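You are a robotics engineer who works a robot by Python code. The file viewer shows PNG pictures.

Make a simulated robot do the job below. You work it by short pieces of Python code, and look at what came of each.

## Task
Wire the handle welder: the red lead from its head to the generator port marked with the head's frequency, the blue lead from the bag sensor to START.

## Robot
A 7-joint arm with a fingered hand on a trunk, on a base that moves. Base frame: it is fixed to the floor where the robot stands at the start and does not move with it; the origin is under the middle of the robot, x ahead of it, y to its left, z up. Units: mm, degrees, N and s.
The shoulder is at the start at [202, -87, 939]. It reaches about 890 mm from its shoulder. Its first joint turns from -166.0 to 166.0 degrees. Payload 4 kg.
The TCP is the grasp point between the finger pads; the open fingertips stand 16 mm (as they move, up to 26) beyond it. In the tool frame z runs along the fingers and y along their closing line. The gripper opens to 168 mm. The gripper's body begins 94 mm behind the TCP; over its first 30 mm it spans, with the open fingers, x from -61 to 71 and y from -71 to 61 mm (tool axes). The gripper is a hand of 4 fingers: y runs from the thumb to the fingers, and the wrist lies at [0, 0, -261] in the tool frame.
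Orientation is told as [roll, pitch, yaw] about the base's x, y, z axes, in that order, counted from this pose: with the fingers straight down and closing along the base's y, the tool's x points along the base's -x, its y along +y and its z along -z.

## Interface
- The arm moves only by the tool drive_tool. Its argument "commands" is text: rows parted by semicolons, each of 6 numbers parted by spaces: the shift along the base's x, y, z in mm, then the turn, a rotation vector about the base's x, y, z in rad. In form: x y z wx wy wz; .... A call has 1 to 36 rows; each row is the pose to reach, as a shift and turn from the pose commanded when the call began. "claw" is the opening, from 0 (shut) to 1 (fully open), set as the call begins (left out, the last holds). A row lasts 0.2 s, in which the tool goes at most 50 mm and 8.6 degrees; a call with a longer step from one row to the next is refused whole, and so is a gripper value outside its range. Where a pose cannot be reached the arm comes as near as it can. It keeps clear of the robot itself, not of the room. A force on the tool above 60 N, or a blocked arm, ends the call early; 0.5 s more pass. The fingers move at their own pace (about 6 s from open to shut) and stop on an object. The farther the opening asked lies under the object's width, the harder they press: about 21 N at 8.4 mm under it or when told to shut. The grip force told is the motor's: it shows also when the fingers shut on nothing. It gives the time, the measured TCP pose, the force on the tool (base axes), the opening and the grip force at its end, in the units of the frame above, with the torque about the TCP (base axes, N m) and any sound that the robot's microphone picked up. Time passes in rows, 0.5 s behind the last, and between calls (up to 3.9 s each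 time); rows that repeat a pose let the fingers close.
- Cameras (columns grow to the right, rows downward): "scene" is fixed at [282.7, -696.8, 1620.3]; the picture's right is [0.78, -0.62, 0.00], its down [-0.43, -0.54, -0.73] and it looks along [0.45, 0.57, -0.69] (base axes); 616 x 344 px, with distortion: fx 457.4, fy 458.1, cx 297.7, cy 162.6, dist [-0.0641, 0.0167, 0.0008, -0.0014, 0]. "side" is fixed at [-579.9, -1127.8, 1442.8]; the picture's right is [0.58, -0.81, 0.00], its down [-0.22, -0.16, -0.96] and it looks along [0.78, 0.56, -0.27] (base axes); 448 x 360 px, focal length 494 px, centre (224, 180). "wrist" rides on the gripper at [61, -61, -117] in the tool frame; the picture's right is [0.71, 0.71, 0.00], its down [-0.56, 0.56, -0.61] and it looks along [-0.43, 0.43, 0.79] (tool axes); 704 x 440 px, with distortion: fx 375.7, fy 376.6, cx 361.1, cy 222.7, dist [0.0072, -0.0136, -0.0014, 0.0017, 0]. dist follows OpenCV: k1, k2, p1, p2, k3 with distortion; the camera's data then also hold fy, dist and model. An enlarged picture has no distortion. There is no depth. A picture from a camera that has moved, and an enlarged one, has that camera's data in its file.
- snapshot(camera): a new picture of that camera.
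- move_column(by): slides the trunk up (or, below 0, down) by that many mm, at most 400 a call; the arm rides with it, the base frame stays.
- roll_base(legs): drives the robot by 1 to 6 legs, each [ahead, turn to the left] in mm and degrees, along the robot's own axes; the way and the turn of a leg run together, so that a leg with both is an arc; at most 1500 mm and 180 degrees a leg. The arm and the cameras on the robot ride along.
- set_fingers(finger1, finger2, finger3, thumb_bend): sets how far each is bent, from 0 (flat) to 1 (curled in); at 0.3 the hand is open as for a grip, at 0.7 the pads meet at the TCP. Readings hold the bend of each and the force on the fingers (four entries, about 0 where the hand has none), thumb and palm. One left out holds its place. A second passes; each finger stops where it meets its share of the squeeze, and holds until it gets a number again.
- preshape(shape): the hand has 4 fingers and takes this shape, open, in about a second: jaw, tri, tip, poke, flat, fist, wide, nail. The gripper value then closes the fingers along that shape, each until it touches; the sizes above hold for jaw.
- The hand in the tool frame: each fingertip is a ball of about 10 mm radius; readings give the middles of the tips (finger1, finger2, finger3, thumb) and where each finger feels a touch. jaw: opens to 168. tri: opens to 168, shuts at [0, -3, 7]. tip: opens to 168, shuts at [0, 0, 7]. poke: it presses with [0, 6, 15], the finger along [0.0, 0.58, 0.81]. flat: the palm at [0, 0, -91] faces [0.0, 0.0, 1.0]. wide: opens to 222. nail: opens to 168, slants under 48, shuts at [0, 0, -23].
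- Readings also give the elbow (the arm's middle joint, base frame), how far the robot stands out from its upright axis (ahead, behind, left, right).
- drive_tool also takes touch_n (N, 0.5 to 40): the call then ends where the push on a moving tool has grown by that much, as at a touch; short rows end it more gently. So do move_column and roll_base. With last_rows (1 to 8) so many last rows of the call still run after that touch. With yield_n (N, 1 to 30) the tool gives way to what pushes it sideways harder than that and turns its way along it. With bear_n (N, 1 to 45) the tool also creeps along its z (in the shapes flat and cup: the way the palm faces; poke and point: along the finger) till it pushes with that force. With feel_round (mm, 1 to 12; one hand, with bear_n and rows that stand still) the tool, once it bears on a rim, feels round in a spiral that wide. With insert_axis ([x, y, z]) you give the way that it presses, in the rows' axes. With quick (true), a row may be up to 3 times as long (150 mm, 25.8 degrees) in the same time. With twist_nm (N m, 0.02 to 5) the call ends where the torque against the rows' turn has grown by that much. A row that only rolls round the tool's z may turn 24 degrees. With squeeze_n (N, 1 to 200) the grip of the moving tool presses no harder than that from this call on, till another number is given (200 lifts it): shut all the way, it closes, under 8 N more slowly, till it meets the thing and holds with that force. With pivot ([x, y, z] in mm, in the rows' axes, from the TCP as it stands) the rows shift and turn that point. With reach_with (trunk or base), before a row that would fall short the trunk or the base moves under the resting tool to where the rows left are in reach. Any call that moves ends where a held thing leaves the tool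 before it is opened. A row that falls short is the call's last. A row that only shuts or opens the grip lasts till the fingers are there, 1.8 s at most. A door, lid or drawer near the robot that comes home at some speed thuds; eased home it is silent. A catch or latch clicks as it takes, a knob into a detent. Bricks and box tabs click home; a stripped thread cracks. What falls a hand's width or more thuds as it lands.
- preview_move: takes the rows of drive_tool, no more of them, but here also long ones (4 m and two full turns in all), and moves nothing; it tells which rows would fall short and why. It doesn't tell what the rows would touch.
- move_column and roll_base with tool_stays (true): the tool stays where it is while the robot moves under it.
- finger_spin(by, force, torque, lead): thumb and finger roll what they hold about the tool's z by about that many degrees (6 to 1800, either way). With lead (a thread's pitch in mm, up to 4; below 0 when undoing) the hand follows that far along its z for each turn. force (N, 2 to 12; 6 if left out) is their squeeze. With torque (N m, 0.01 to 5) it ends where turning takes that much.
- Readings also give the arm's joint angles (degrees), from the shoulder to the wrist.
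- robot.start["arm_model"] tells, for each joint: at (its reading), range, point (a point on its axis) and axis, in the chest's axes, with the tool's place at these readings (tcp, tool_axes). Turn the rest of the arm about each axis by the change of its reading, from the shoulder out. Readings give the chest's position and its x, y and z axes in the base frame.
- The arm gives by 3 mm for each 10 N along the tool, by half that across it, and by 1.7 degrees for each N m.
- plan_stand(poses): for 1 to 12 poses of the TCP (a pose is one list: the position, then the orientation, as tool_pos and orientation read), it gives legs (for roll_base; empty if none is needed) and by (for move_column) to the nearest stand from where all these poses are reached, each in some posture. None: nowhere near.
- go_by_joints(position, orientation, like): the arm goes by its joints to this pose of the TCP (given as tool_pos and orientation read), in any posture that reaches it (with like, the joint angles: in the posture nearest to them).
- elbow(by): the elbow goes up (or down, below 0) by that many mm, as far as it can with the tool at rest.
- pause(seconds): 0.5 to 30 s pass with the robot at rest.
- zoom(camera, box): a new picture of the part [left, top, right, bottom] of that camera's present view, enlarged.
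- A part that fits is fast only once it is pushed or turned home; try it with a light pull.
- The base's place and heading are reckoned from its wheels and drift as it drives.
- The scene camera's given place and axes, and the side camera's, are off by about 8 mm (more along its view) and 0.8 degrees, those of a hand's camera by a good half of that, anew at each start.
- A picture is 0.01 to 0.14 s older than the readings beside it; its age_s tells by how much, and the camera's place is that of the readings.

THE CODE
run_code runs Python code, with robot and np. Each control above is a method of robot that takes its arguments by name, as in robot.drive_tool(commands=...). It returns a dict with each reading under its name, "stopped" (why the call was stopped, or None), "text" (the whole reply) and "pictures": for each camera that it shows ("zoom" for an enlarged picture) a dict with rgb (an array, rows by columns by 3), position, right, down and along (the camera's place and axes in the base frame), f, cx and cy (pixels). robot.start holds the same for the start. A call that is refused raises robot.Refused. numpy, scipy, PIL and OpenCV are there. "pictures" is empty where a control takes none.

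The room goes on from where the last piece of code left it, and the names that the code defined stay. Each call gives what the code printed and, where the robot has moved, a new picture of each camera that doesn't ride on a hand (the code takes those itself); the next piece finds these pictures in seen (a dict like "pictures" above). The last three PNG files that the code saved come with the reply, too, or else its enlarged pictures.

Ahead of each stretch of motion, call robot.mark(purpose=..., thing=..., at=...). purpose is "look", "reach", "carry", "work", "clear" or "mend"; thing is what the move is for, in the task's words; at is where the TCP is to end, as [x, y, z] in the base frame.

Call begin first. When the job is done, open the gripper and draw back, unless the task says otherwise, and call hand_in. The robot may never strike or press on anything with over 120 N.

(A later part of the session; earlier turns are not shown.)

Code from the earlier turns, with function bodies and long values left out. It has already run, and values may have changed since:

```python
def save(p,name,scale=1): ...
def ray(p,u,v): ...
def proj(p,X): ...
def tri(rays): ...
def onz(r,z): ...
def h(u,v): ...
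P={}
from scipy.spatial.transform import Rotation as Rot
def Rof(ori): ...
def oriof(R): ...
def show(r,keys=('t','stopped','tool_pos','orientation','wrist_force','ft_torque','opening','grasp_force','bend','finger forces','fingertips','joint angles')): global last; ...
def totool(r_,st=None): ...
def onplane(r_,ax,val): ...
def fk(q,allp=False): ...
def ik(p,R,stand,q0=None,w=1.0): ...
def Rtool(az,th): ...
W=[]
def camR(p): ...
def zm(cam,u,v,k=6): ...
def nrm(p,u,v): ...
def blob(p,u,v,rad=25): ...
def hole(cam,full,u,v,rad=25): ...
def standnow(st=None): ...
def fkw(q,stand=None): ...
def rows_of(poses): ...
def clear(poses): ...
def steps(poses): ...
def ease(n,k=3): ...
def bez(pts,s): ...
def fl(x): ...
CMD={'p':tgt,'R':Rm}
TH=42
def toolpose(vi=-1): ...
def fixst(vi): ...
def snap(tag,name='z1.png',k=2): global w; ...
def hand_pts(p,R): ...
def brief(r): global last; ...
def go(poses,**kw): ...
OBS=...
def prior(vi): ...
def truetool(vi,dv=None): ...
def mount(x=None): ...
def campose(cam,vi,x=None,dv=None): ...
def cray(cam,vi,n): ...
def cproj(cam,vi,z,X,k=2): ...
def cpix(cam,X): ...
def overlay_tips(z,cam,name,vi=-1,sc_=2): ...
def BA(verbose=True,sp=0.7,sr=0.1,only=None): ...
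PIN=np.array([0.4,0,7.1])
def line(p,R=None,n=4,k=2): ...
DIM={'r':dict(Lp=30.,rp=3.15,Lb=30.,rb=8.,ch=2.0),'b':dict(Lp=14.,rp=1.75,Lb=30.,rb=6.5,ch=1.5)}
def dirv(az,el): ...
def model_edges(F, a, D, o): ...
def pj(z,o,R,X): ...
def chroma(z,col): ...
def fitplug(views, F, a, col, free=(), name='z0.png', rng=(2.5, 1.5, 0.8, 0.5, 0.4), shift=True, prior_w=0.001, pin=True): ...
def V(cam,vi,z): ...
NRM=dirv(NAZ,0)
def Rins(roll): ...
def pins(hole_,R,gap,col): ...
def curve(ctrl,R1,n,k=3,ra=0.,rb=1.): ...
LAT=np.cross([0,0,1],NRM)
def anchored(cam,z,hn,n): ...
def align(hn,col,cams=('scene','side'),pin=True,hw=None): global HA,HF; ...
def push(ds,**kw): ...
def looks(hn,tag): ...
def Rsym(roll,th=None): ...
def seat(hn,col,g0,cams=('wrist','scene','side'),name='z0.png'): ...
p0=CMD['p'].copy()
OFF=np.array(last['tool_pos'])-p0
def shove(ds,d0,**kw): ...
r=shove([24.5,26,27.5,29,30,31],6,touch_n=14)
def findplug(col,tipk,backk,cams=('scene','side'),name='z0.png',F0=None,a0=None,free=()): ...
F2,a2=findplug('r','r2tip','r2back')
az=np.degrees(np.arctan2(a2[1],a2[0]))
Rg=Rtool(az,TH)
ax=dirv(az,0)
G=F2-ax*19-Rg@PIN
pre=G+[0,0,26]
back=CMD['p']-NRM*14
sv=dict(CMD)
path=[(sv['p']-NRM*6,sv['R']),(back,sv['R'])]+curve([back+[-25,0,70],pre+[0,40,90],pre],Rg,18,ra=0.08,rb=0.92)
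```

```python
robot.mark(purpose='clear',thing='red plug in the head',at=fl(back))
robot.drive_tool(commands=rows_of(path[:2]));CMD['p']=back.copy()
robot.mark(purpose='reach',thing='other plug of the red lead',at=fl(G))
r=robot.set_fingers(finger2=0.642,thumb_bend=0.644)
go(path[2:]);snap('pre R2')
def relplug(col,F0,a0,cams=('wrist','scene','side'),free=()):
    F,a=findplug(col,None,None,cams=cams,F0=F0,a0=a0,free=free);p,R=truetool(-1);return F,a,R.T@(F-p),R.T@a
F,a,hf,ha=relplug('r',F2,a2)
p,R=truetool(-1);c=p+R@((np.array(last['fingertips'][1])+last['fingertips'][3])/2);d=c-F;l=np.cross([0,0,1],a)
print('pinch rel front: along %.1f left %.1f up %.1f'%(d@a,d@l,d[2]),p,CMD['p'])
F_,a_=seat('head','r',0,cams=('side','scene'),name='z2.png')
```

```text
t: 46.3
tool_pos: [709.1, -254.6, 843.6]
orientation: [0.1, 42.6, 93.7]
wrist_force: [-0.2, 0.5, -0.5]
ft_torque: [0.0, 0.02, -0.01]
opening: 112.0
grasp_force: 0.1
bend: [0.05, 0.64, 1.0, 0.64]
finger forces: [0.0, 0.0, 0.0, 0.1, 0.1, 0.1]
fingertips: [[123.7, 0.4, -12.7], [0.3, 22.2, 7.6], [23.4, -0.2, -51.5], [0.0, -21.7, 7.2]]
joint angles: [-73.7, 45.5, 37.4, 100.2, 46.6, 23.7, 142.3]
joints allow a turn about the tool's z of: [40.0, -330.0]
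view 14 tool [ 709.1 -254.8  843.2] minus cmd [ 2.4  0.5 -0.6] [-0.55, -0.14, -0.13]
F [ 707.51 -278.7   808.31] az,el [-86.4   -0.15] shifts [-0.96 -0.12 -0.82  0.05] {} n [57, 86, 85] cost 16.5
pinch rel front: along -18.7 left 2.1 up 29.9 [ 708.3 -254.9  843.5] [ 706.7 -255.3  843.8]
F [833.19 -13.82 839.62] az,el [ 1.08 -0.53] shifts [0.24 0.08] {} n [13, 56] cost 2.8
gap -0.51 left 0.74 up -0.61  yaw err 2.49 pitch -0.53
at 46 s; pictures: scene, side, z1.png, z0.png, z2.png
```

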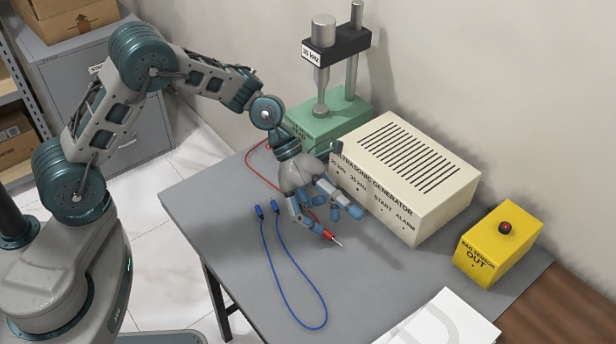

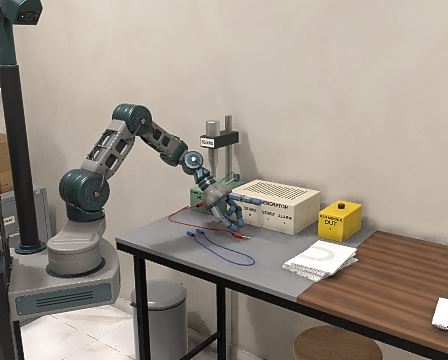

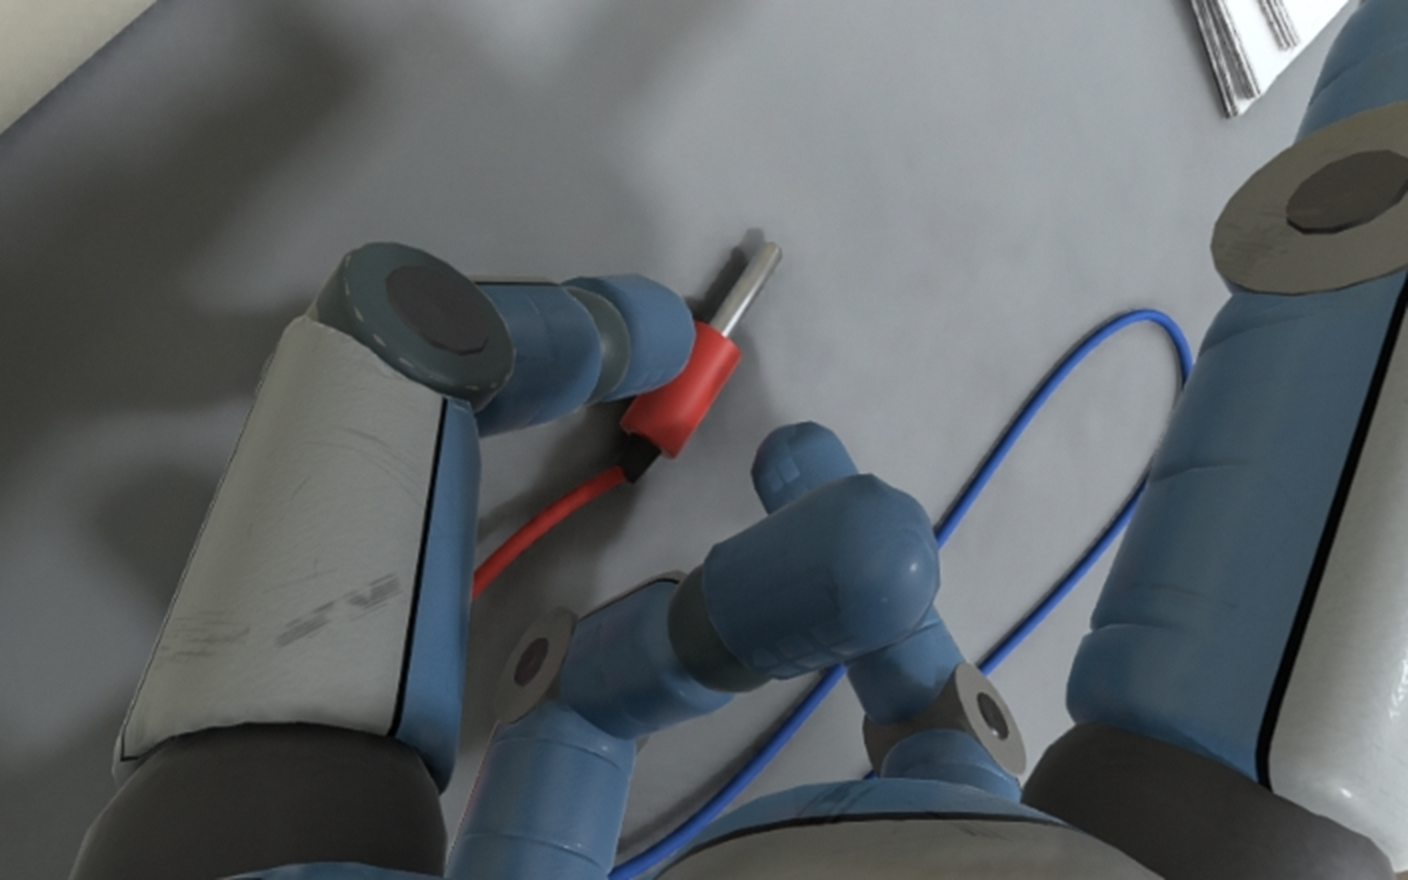

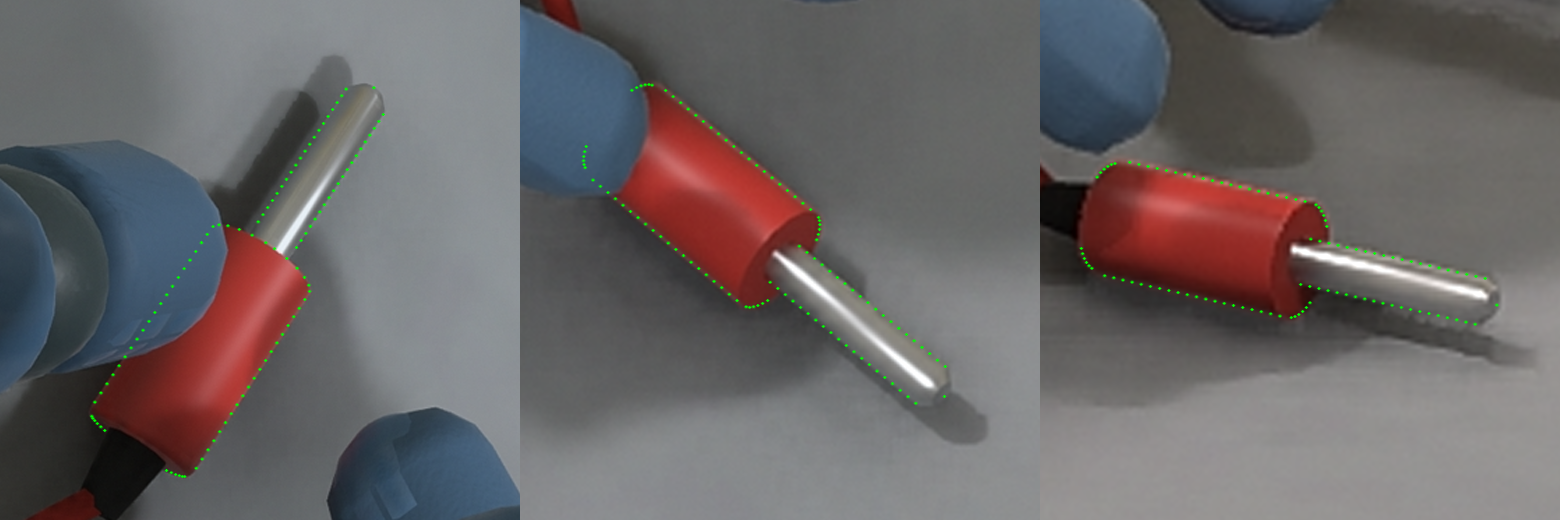

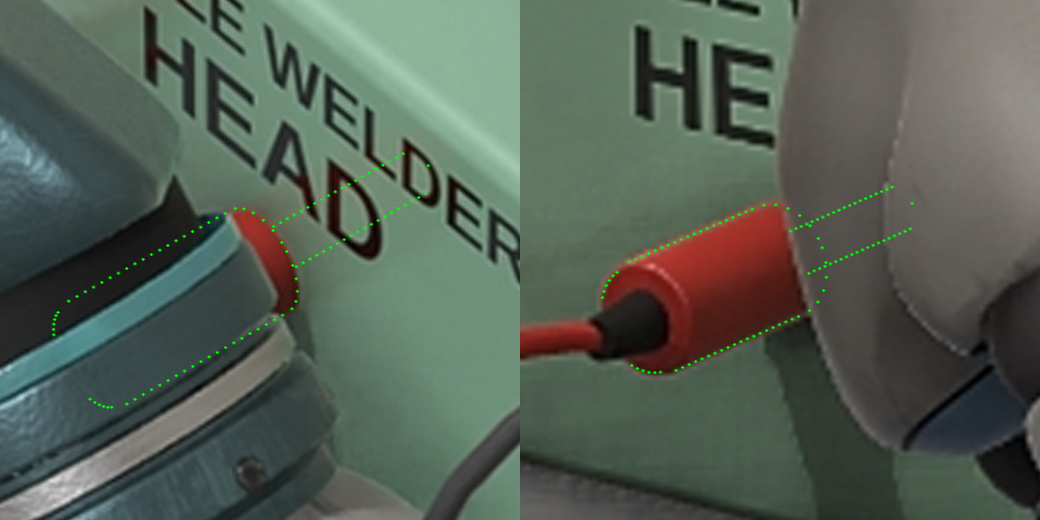

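```python
g=np.array([705.3,-255.3,818.2])
r=go([(g+[0,0,d],Rg) for d in(20,12,6,2,0)],touch_n=3)
snap('down R2')
F,a,hf,ha=relplug('r',F2,a2)
def pinchrel(F,a):
    p,R=truetool(-1);c=p+R@((np.array(last['fingertips'][1])+last['fingertips'][3])/2);d=c-F;l=np.cross([0,0,1],a)
    print('pinch rel front: along %.1f left %.1f up %.1f'%(d@a,d@l,d[2]),p,CMD['p']);return np.array([d@a,d@l,d[2]])
d=pinchrel(F,a)
```

```text
t: 48.0
tool_pos: [706.9, -255.0, 817.1]
orientation: [0.1, 42.6, 93.7]
wrist_force: [-0.2, 0.1, -0.7]
ft_torque: [0.03, -0.05, -0.03]
opening: 112.0
grasp_force: 0.1
bend: [0.05, 0.64, 1.0, 0.64]
finger forces: [0.0, 0.0, 0.1, 0.0, 0.0, 0.0]
fingertips: [[123.7, 0.4, -12.7], [0.3, 22.2, 7.6], [23.4, -0.2, -51.5], [0.0, -21.7, 7.2]]
joint angles: [-73.8, 45.9, 40.6, 101.0, 45.2, 20.8, 145.2]
joints allow a turn about the tool's z of: [30.0, -330.0]
view 15 tool [ 707.8 -255.2  818.7] minus cmd [2.5 0.1 0.5] [-0.58, -0.01, -0.09]
F [ 707.23 -278.35  808.5 ] az,el [-86.2   -0.26] shifts [-1.39 -0.29 -1.29  0.19] {} n [76, 99, 57] cost 25.2
pinch rel front: along -18.1 left 0.7 up 4.1 [ 706.7 -255.2  818. ] [ 705.3 -255.3  818.2]
at 48 s; pictures: scene, side, z1.png, z0.png
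```

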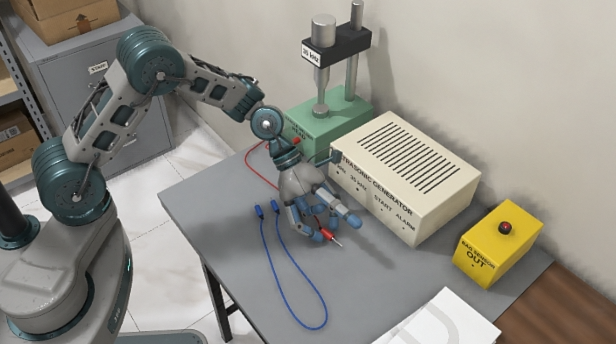

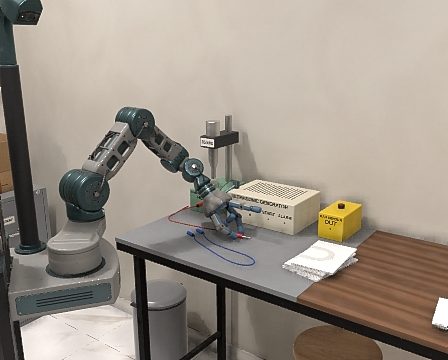

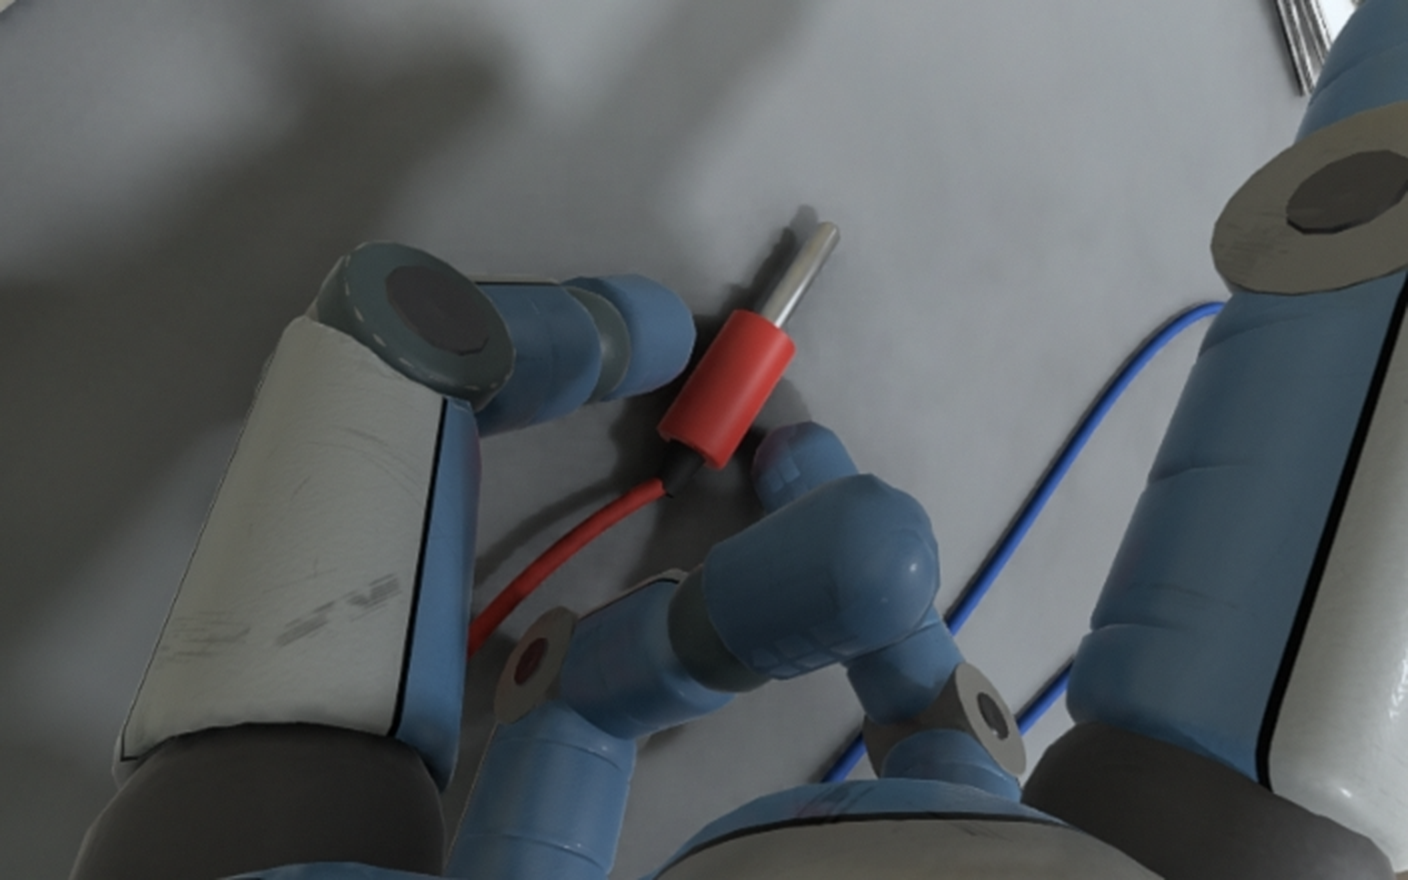

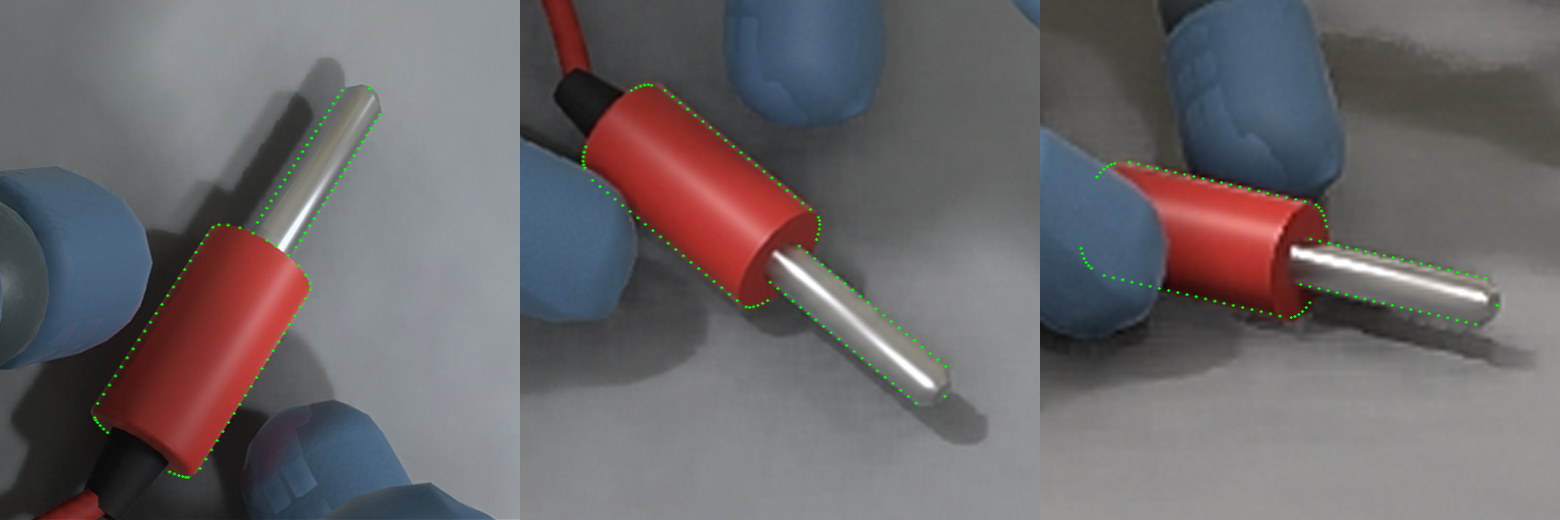

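```python
r=robot.set_fingers(finger2=0.682,thumb_bend=0.682);brief(r)
snap('closed R2');W[-1]['contact']=True
F,a,hf,ha=relplug('r',F2,a2);d=pinchrel(F,a)
```

```text
t: 49.2
tool_pos: [707.0, -254.7, 817.6]
orientation: [0.1, 42.6, 93.7]
wrist_force: [0.5, 0.3, -0.4]
mean force: [-0.08, -0.11, 0.63]
ft_torque: [-0.04, 0.02, 0.04]
opening: 110.9
grasp_force: 4.4
bend: [0.05, 0.67, 1.0, 0.68]
finger forces: [0.0, 4.4, 0.0, 0.1, 4.3, 0.0]
fingertips: [[123.7, 0.4, -12.7], [0.2, 15.6, 7.7], [23.4, -0.2, -51.5], [0.0, -14.1, 7.2]]
touch: [-, [-2.5, 7.9, 9.2], -, [-1.5, -6.7, 9.4]]
joint angles: [-73.8, 45.8, 40.6, 101.0, 45.3, 20.8, 145.2]
view 16 tool [ 707.9 -254.9  819. ] minus cmd [2.6 0.4 0.8] [-0.6, -0.03, -0.07]
F [ 709.   -278.32  808.27] az,el [-81.62  -0.23] shifts [-0.94 -0.23 -0.8   0.31] {} n [68, 88, 51] cost 19.6
pinch rel front: along -18.5 left 0.7 up 4.6 [ 707.4 -254.8  818.3] [ 705.3 -255.3  818.2]
at 49 s; pictures: scene, side, z1.png, z0.png
```

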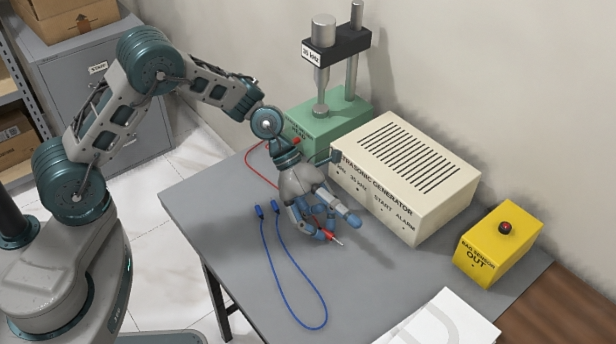

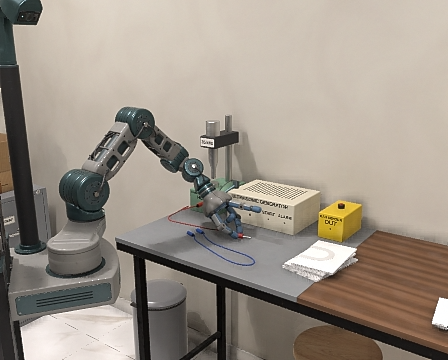

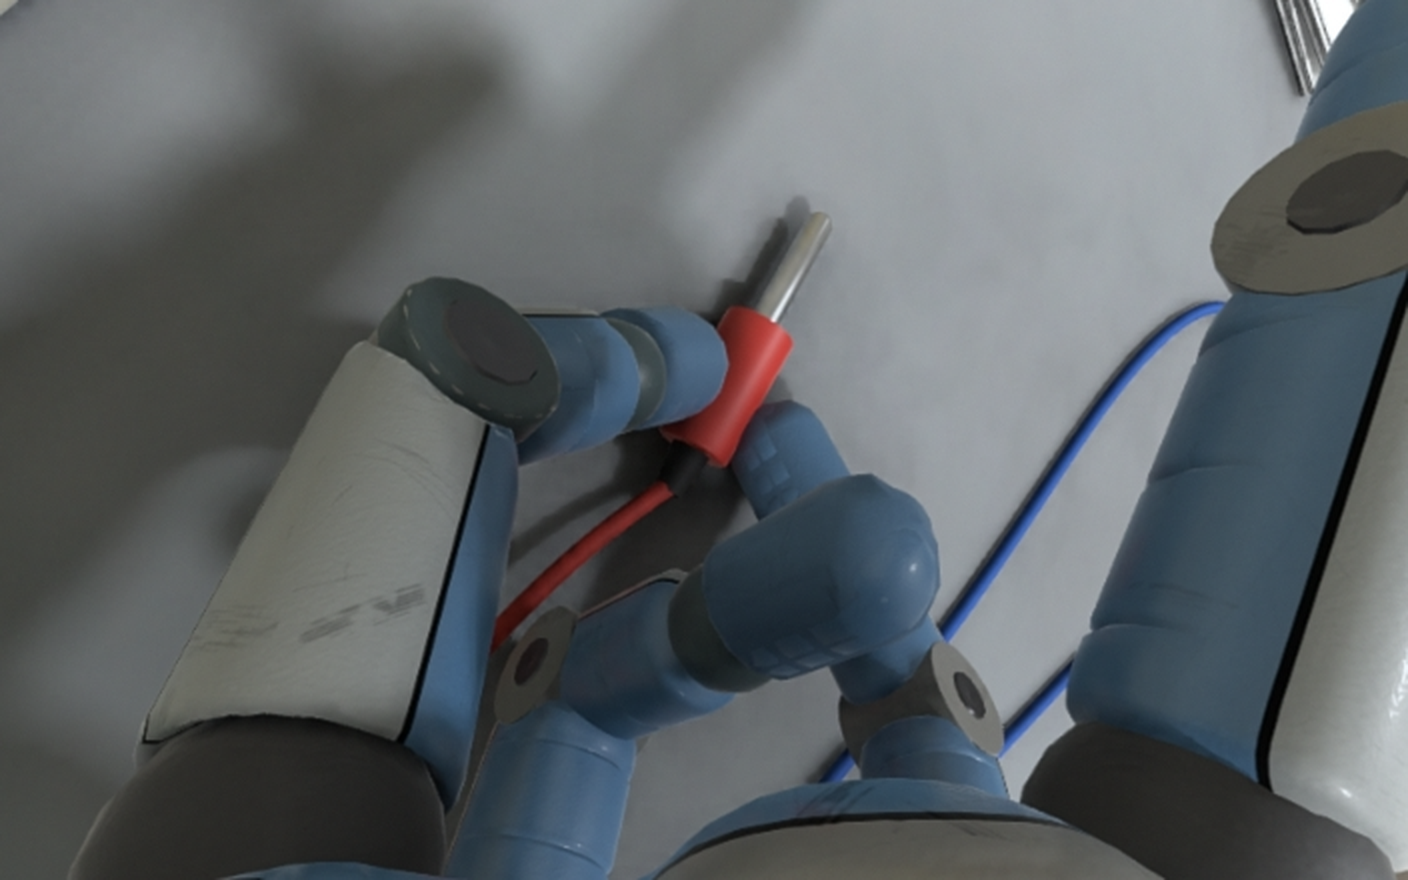

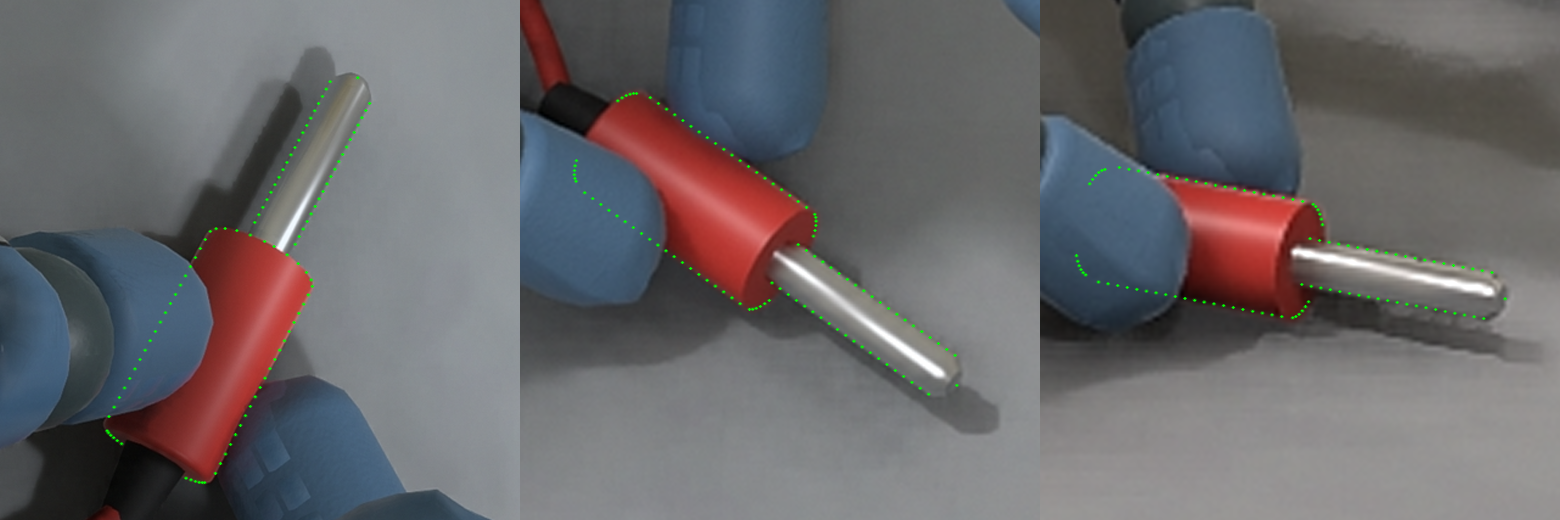

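```python
HF,HA=hf,ha
def occl(p,R,X,cam):
    o=campose(cam,0)[0];d=o-X;d/=np.linalg.norm(d);out=[]
    S=[([0,0,-125],50),([47,0,-112],20),([0,47,-112],20),([0,0,-180],42),([0,0,-230],45),([0,0,-270],50),([66,-66,-124],18),([23,0,-51],11)]
    for a_,b_ in(([47,0,-103],[124,0,-13]),([0,47,-103],[0,46,-42]),([0,46,-42],[0,15,7])):
        S+=[(np.array(a_)+(np.array(b_)-a_)*s,11) for s in np.linspace(0,1,9)]
    for c,r in S: out.append(np.linalg.norm(np.cross(p+R@np.array(c,float)-X,d))-r)
    return round(min(out)),int(np.argmin(out))
for roll in(-20,-10,0,10):
    Ri=Rins(roll);pp=pins('35',Ri,9,'r');print(roll,[(occl(pp,Ri,P['35']-NRM*g_,'scene'),occl(pp,Ri,P['35']-NRM*g_,'side')) for g_ in(9,39,50)],clear([(pins('35',Ri,-18,'r'),Ri)])['gen'])
```

```text
-20 [((26, 34), (9, 33)), ((1, 34), (-9, 34)), ((-6, 33), (-6, 34))] (14, 5)
-10 [((27, 34), (7, 31)), ((3, 34), (-9, 34)), ((-4, 34), (-6, 34))] (14, 5)
0 [((28, 34), (3, 27)), ((4, 34), (-10, 32)), ((-2, 34), (-5, 34))] (14, 5)
10 [((29, 34), (-3, 25)), ((6, 34), (-7, 31)), ((0, 34), (-4, 34))] (14, 5)
at 49 s; pictures: none, as the robot has not moved
```

```python
Ri=Rins(0);pp=pins('35',Ri,9,'r')
path=curve([CMD['p']+[0,0,40],pp+[-35,0,5],pp],Ri,16,ra=0.12)
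print(steps(path),clear(path),max((p+R@(HF+30*HA)-P['35'])@NRM for p,R in path))
pv=robot.preview_move(commands=rows_of(path+[(pp+NRM*35,Ri)]))['text'];print(pv)
if pv.startswith('every'):
    robot.mark(purpose='carry',thing='red lead plug to the 35 kHz port',at=fl(pp))
    go(path);snap('pre 35','z2.png')
    F,a,n=align('35','r')
```

```text
(np.float64(7.1269370701169485), np.float64(6.5059201984529835)) {'gen': (24, 0), 'headbase': (107, 12), 'block': (107, 13), 'horn': (124, 13), 'sens': (184, 0), 'btn': (235, 0), 'paper': (165, 0), 'table': (6, 5)} -8.99999999999999
every row is in reach
fingertips at the last pose, as now bent (base frame): [[884.0, -239.0, 944.0], [806.0, -246.0, 845.0], [784.0, -228.0, 905.0], [808.0, -217.0, 846.0]]
t: 53.0
tool_pos: [766.9, -228.5, 851.6]
orientation: [0.4, 43.1, 174.3]
wrist_force: [0.4, -0.5, -0.5]
ft_torque: [-0.03, 0.01, -0.01]
opening: 110.6
grasp_force: 3.5
bend: [0.05, 0.66, 1.0, 0.67]
finger forces: [0.0, 3.7, 0.0, 0.0, 3.6, 0.0]
fingertips: [[123.7, 0.4, -12.7], [0.2, 16.5, 7.5], [23.4, -0.2, -51.5], [0.3, -13.4, 6.5]]
touch: [-, [-2.2, 8.8, 9.0], -, [-2.5, -6.7, 7.4]]
joint angles: [-51.0, 57.0, 18.2, 128.6, -23.5, -3.8, 60.6]
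joints allow a turn about the tool's z of: [110.0, -240.0]
view 17 tool [ 769.4 -229.5  851.2] minus cmd [ 4.5 -1.2  1.1] [-0.29, -0.36, 0.21]
hole area 4135
wrist hole resid [-0.49, -0.16]
scene hole resid [-0.0, -0.0]
side hole resid [-0.02, -0.02]
F [ 791.51 -231.06  841.39] az,el [-0.95  0.6 ] shifts [-0. -0.  0.  0.] {} n [79, 64, 46] cost 24.1
tip rel hole: along -5.85 left -0.02 up 1.53  yaw err 0.46 pitch 0.60
in hand [10.5  0.  23.3] [0.734, -0.086, 0.674] was [10.6 -0.  23.3] [0.731, -0.082, 0.678]
at 53 s; pictures: scene, side, z2.png, z0.png, z1.png
```

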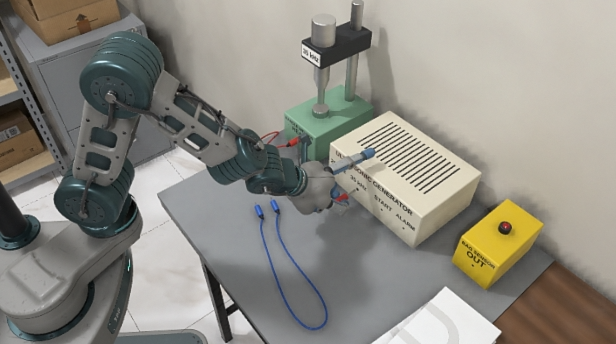

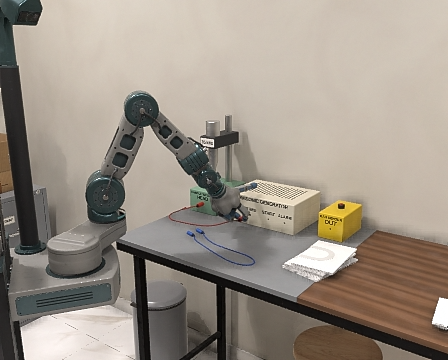

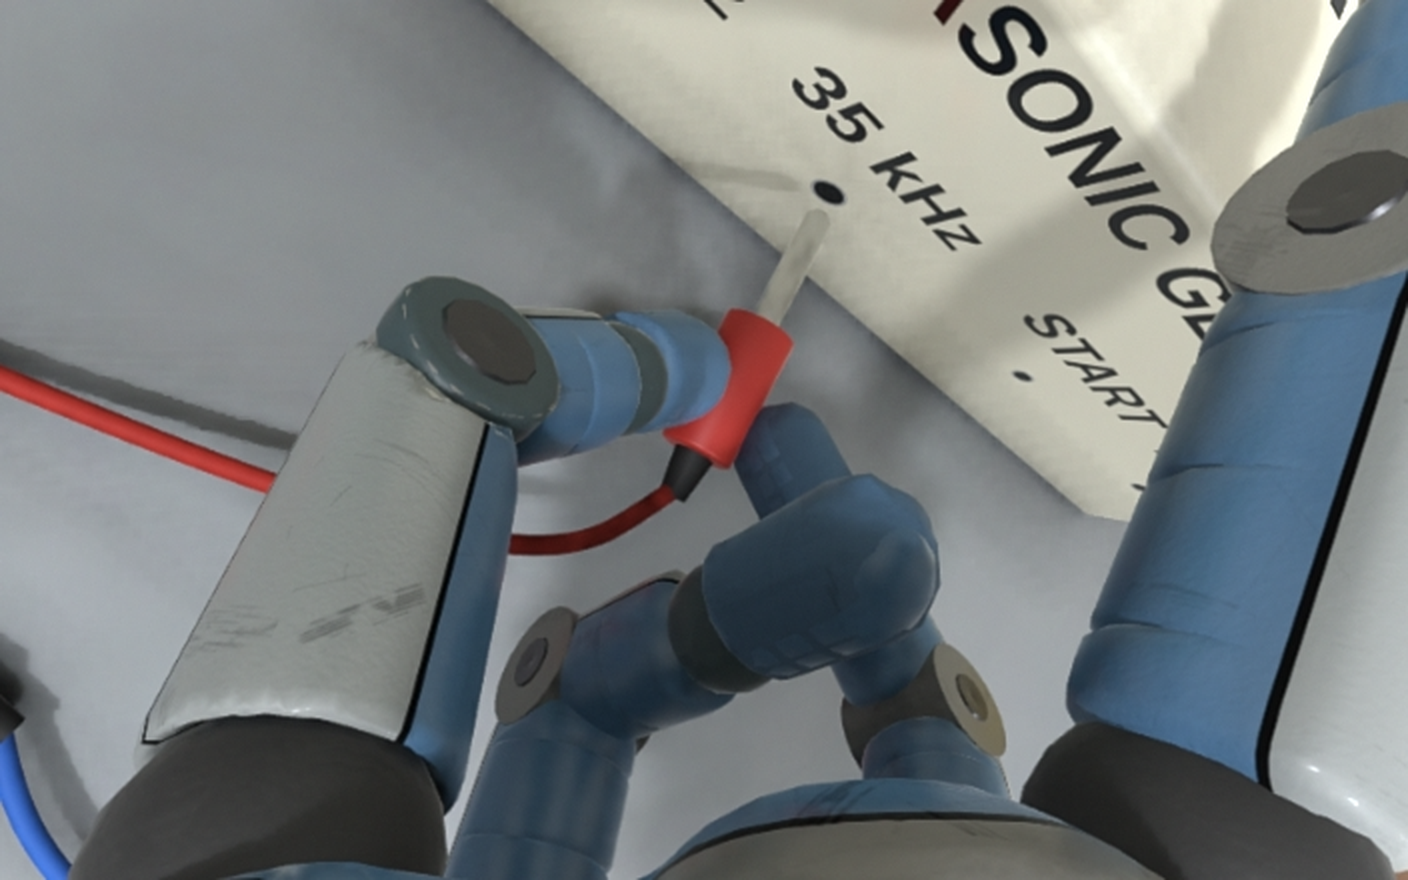

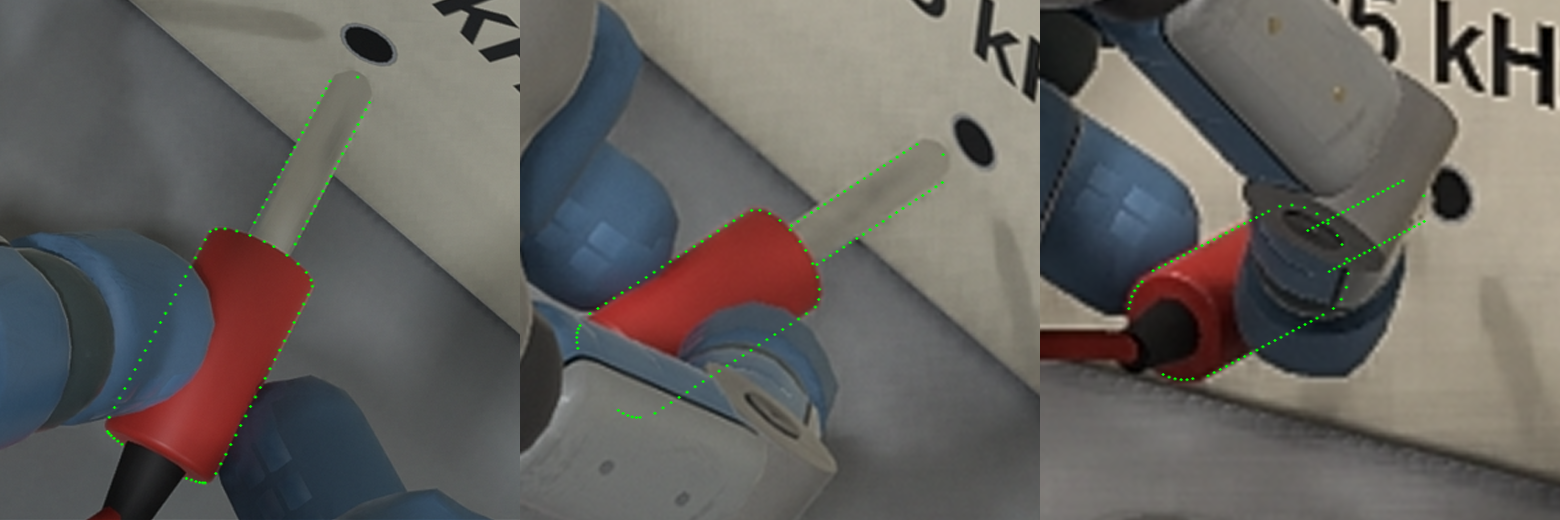

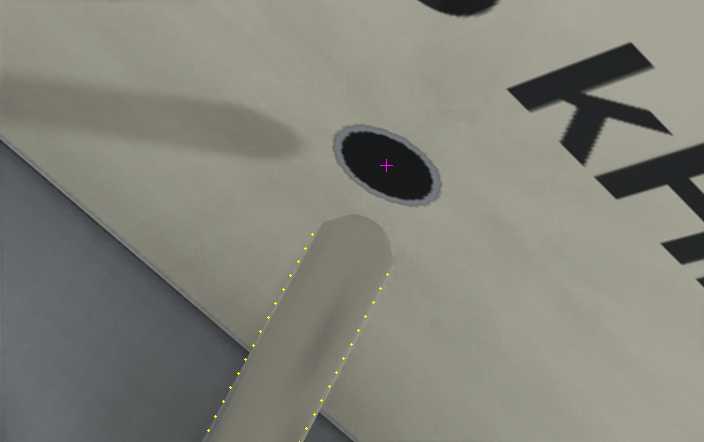

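```python
OBS.append(('wrist',len(W)-1,'35',n))
OFF=np.array(last['tool_pos'])-CMD['p'];p0=CMD['p']+[0,0,-1.4];GAP=5.85
robot.mark(purpose='work',thing='red lead plug into the 35 kHz port',at=fl(p0+NRM*(GAP+17)))
r=push([1.5,3,4.5,6,8,10,13,16,19,21.5,23.5,25],touch_n=5.5)
looks('35','in 35')
F,a=seat('35','r',30-((np.array(r['tool_pos'])-OFF-p0)@NRM-GAP),cams=('wrist','scene','side'))
```

```text
t: 55.9
tool_pos: [786.4, -228.7, 850.0]
orientation: [0.0, 43.0, 174.0]
wrist_force: [2.1, 1.4, 2.0]
ft_torque: [0.01, -0.01, 0.01]
opening: 110.5
grasp_force: 2.7
bend: [0.05, 0.67, 1.0, 0.67]
finger forces: [0.0, 3.2, 0.1, 0.0, 3.5, 0.0]
fingertips: [[123.7, 0.4, -12.7], [0.2, 16.5, 7.5], [23.4, -0.2, -51.5], [0.0, -12.3, 4.5]]
touch: [-, [-1.9, 9.0, 9.9], -, [-2.1, -4.8, 7.1]]
joint angles: [-51.0, 54.5, 20.9, 124.4, -21.8, -3.1, 63.3]
joints allow a turn about the tool's z of: [110.0, -250.0]
stopped in row 12: the force on the tool changed by as much as was asked; the commanded pose now lies on the row's line, as far along as the tool got
STOPPED stopped in row 12: the force on the tool changed by as much as was asked; the commanded pose now lies on the row's line, as far along as the tool got
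depth by reading 13.649023252174777
view 18 tool [ 788.3 -228.8  848.9] minus cmd [ 3.9 -0.   0.2] [-0.15, -0.25, 0.13]
F [ 808.42 -231.65  838.76] az,el [-1.46  2.07] shifts [0.38 0.06 0.05 0.12] {} n [28, 38, 40] cost 15.2
gap 18.93 left -0.42 up -1.42  yaw err -0.06 pitch 2.07
at 56 s; pictures: scene, side, z1.png, z2.png, z0.png
```

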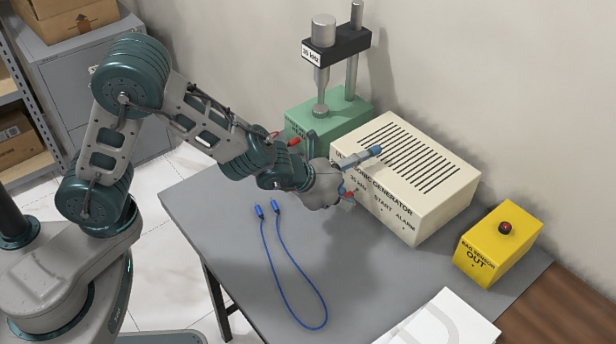

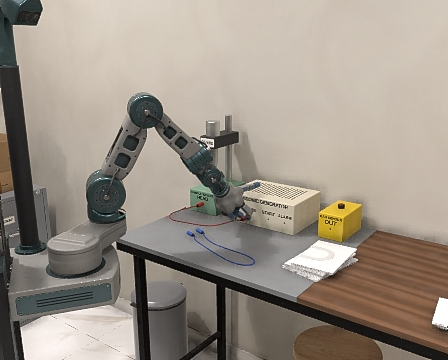

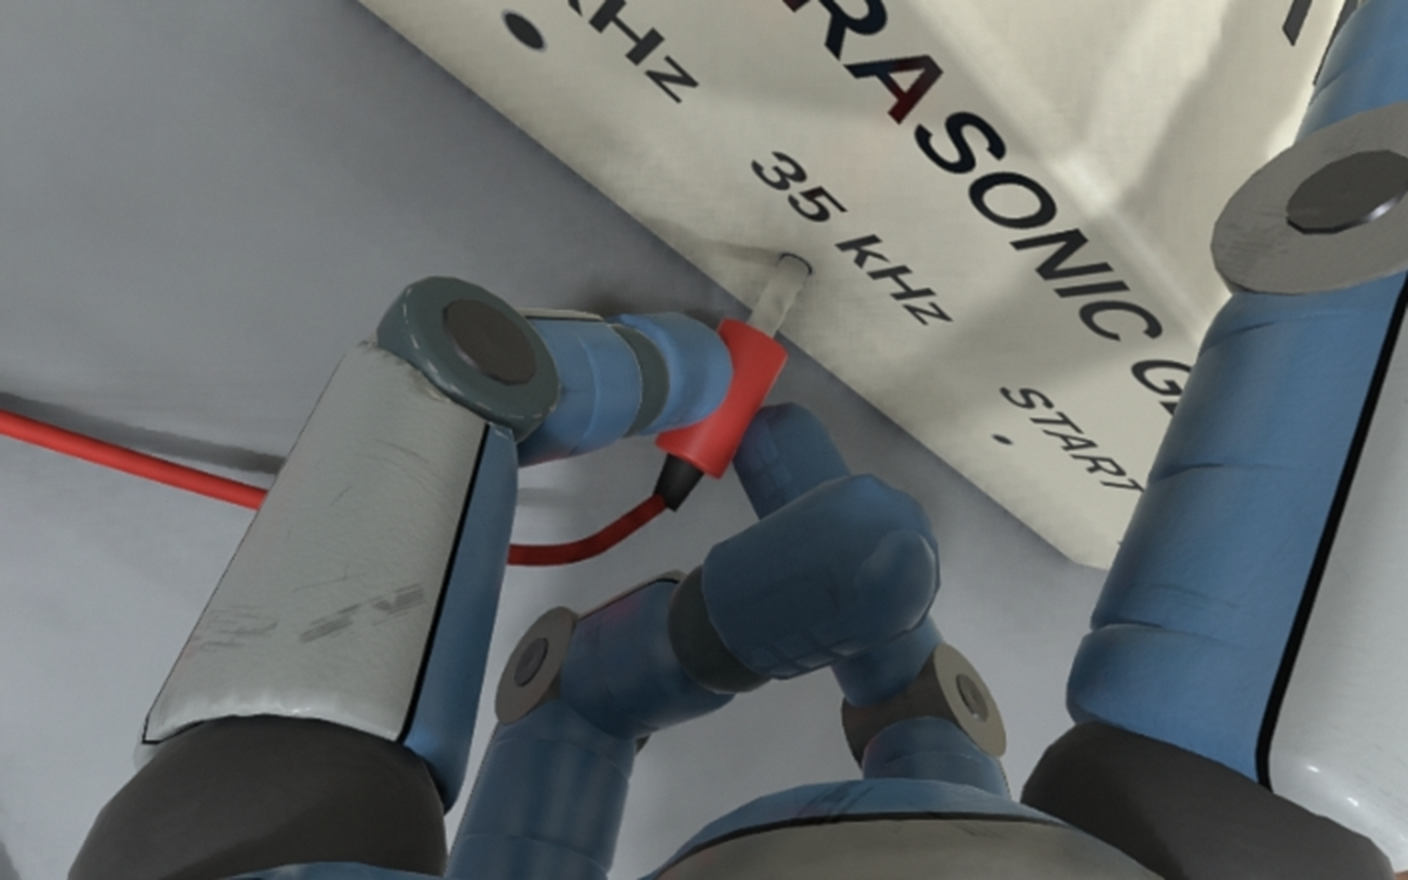

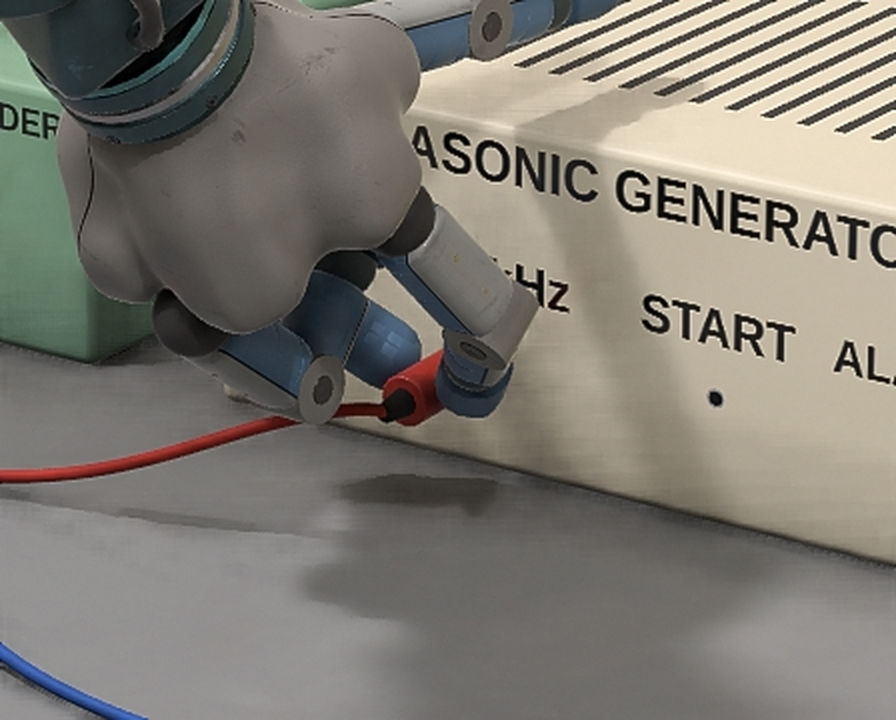

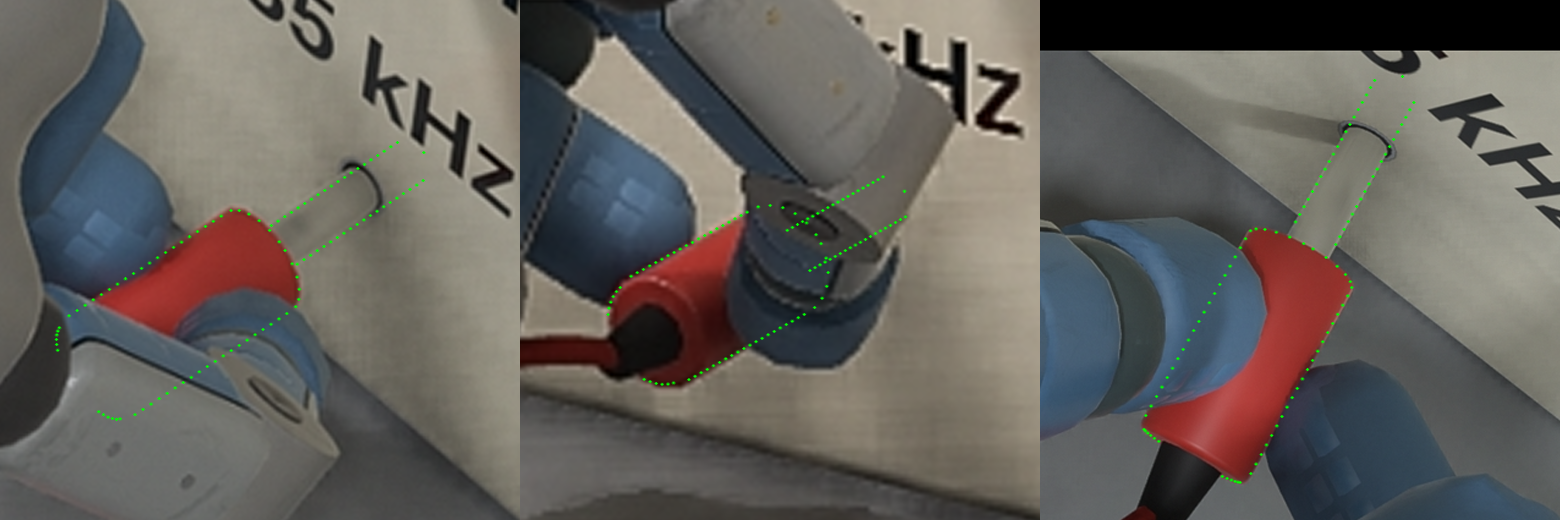

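```python
def rebase():
    p,R=truetool(-1);f=np.array(last['wrist_force']);z=R[:,2]
    CMD['p']=p-(0.15*f+0.15*(f@z)*z);CMD['R']=Rot.from_matrix(np.array([toolpose(-1)[1],Rof(last['orientation'])])).mean().as_matrix()
rebase()
Rs=Rsym(0,43);pb=P['35']-NRM*59+[0,0,-1.2]-Rs@PIN
robot.mark(purpose='work',thing='press the red plug home in the 35 kHz port',at=fl(pb+NRM*26))
r=robot.set_fingers(finger2=0.648,thumb_bend=0.648);brief(r)
go(line(pb,Rs,3));looks('35','behind 35');W[-1]['contact']=False
F,a=seat('35','r',19)
def tipsrel(hn):
    p,R=truetool(-1)
    for i in(1,3):
        d=p+R@last['fingertips'][i]-P[hn];print('tip',i,'%.1f %.1f %.1f'%(d@NRM,d@LAT,d[2]))
tipsrel('35');d=F-a*29.7-P['35'];print('rear',d@NRM,d@LAT,d[2])
```

```text
t: 56.9
tool_pos: [786.0, -230.0, 849.7]
orientation: [0.0, 42.9, 174.0]
wrist_force: [-0.4, -0.5, -0.2]
mean force: [0.47, -0.1, 0.46]
ft_torque: [-0.03, 0.01, 0.02]
opening: 111.9
grasp_force: 0.0
bend: [0.05, 0.64, 1.0, 0.64]
finger forces: [0.0, 0.1, 0.0, 0.1, 0.0, 0.0]
fingertips: [[123.7, 0.4, -12.7], [-1.0, 22.1, 7.5], [23.4, -0.2, -51.5], [0.2, -21.7, 6.6]]
joint angles: [-51.0, 54.5, 20.9, 124.4, -21.8, -3.0, 63.3]
t: 57.9
tool_pos: [762.8, -230.8, 842.6]
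orientation: [0.0, 43.1, 178.5]
wrist_force: [0.1, 0.0, -0.2]
ft_torque: [0.0, 0.02, 0.01]
opening: 112.0
grasp_force: 0.0
bend: [0.05, 0.64, 1.0, 0.64]
finger forces: [0.0, 0.0, 0.0, 0.0, 0.1, 0.0]
fingertips: [[123.7, 0.4, -12.7], [-1.0, 22.1, 7.5], [23.4, -0.2, -51.5], [0.2, -21.7, 6.6]]
joint angles: [-47.7, 56.8, 19.7, 129.3, -27.9, -3.1, 54.1]
joints allow a turn about the tool's z of: [110.0, -230.0]
view 19 tool [ 761.9 -230.   843.5] minus cmd [-1.3  0.1 -0.4] [0.02, -0.08, -0.19]
F [ 808.2  -231.25  839.52] az,el [-1.15  1.59] shifts [-0.02 -0.15  0.14 -0.15] {} n [64, 20, 64] cost 5.5
gap 19.17 left -0.03 up -0.66  yaw err 0.26 pitch 1.59
tip 1 -60.4 -22.3 -3.0
tip 3 -60.0 21.5 -1.5
rear -48.85710891354094 -0.16056911380533065 -1.481736417710522
at 58 s; pictures: scene, side, z1.png, z2.png, z0.png
```

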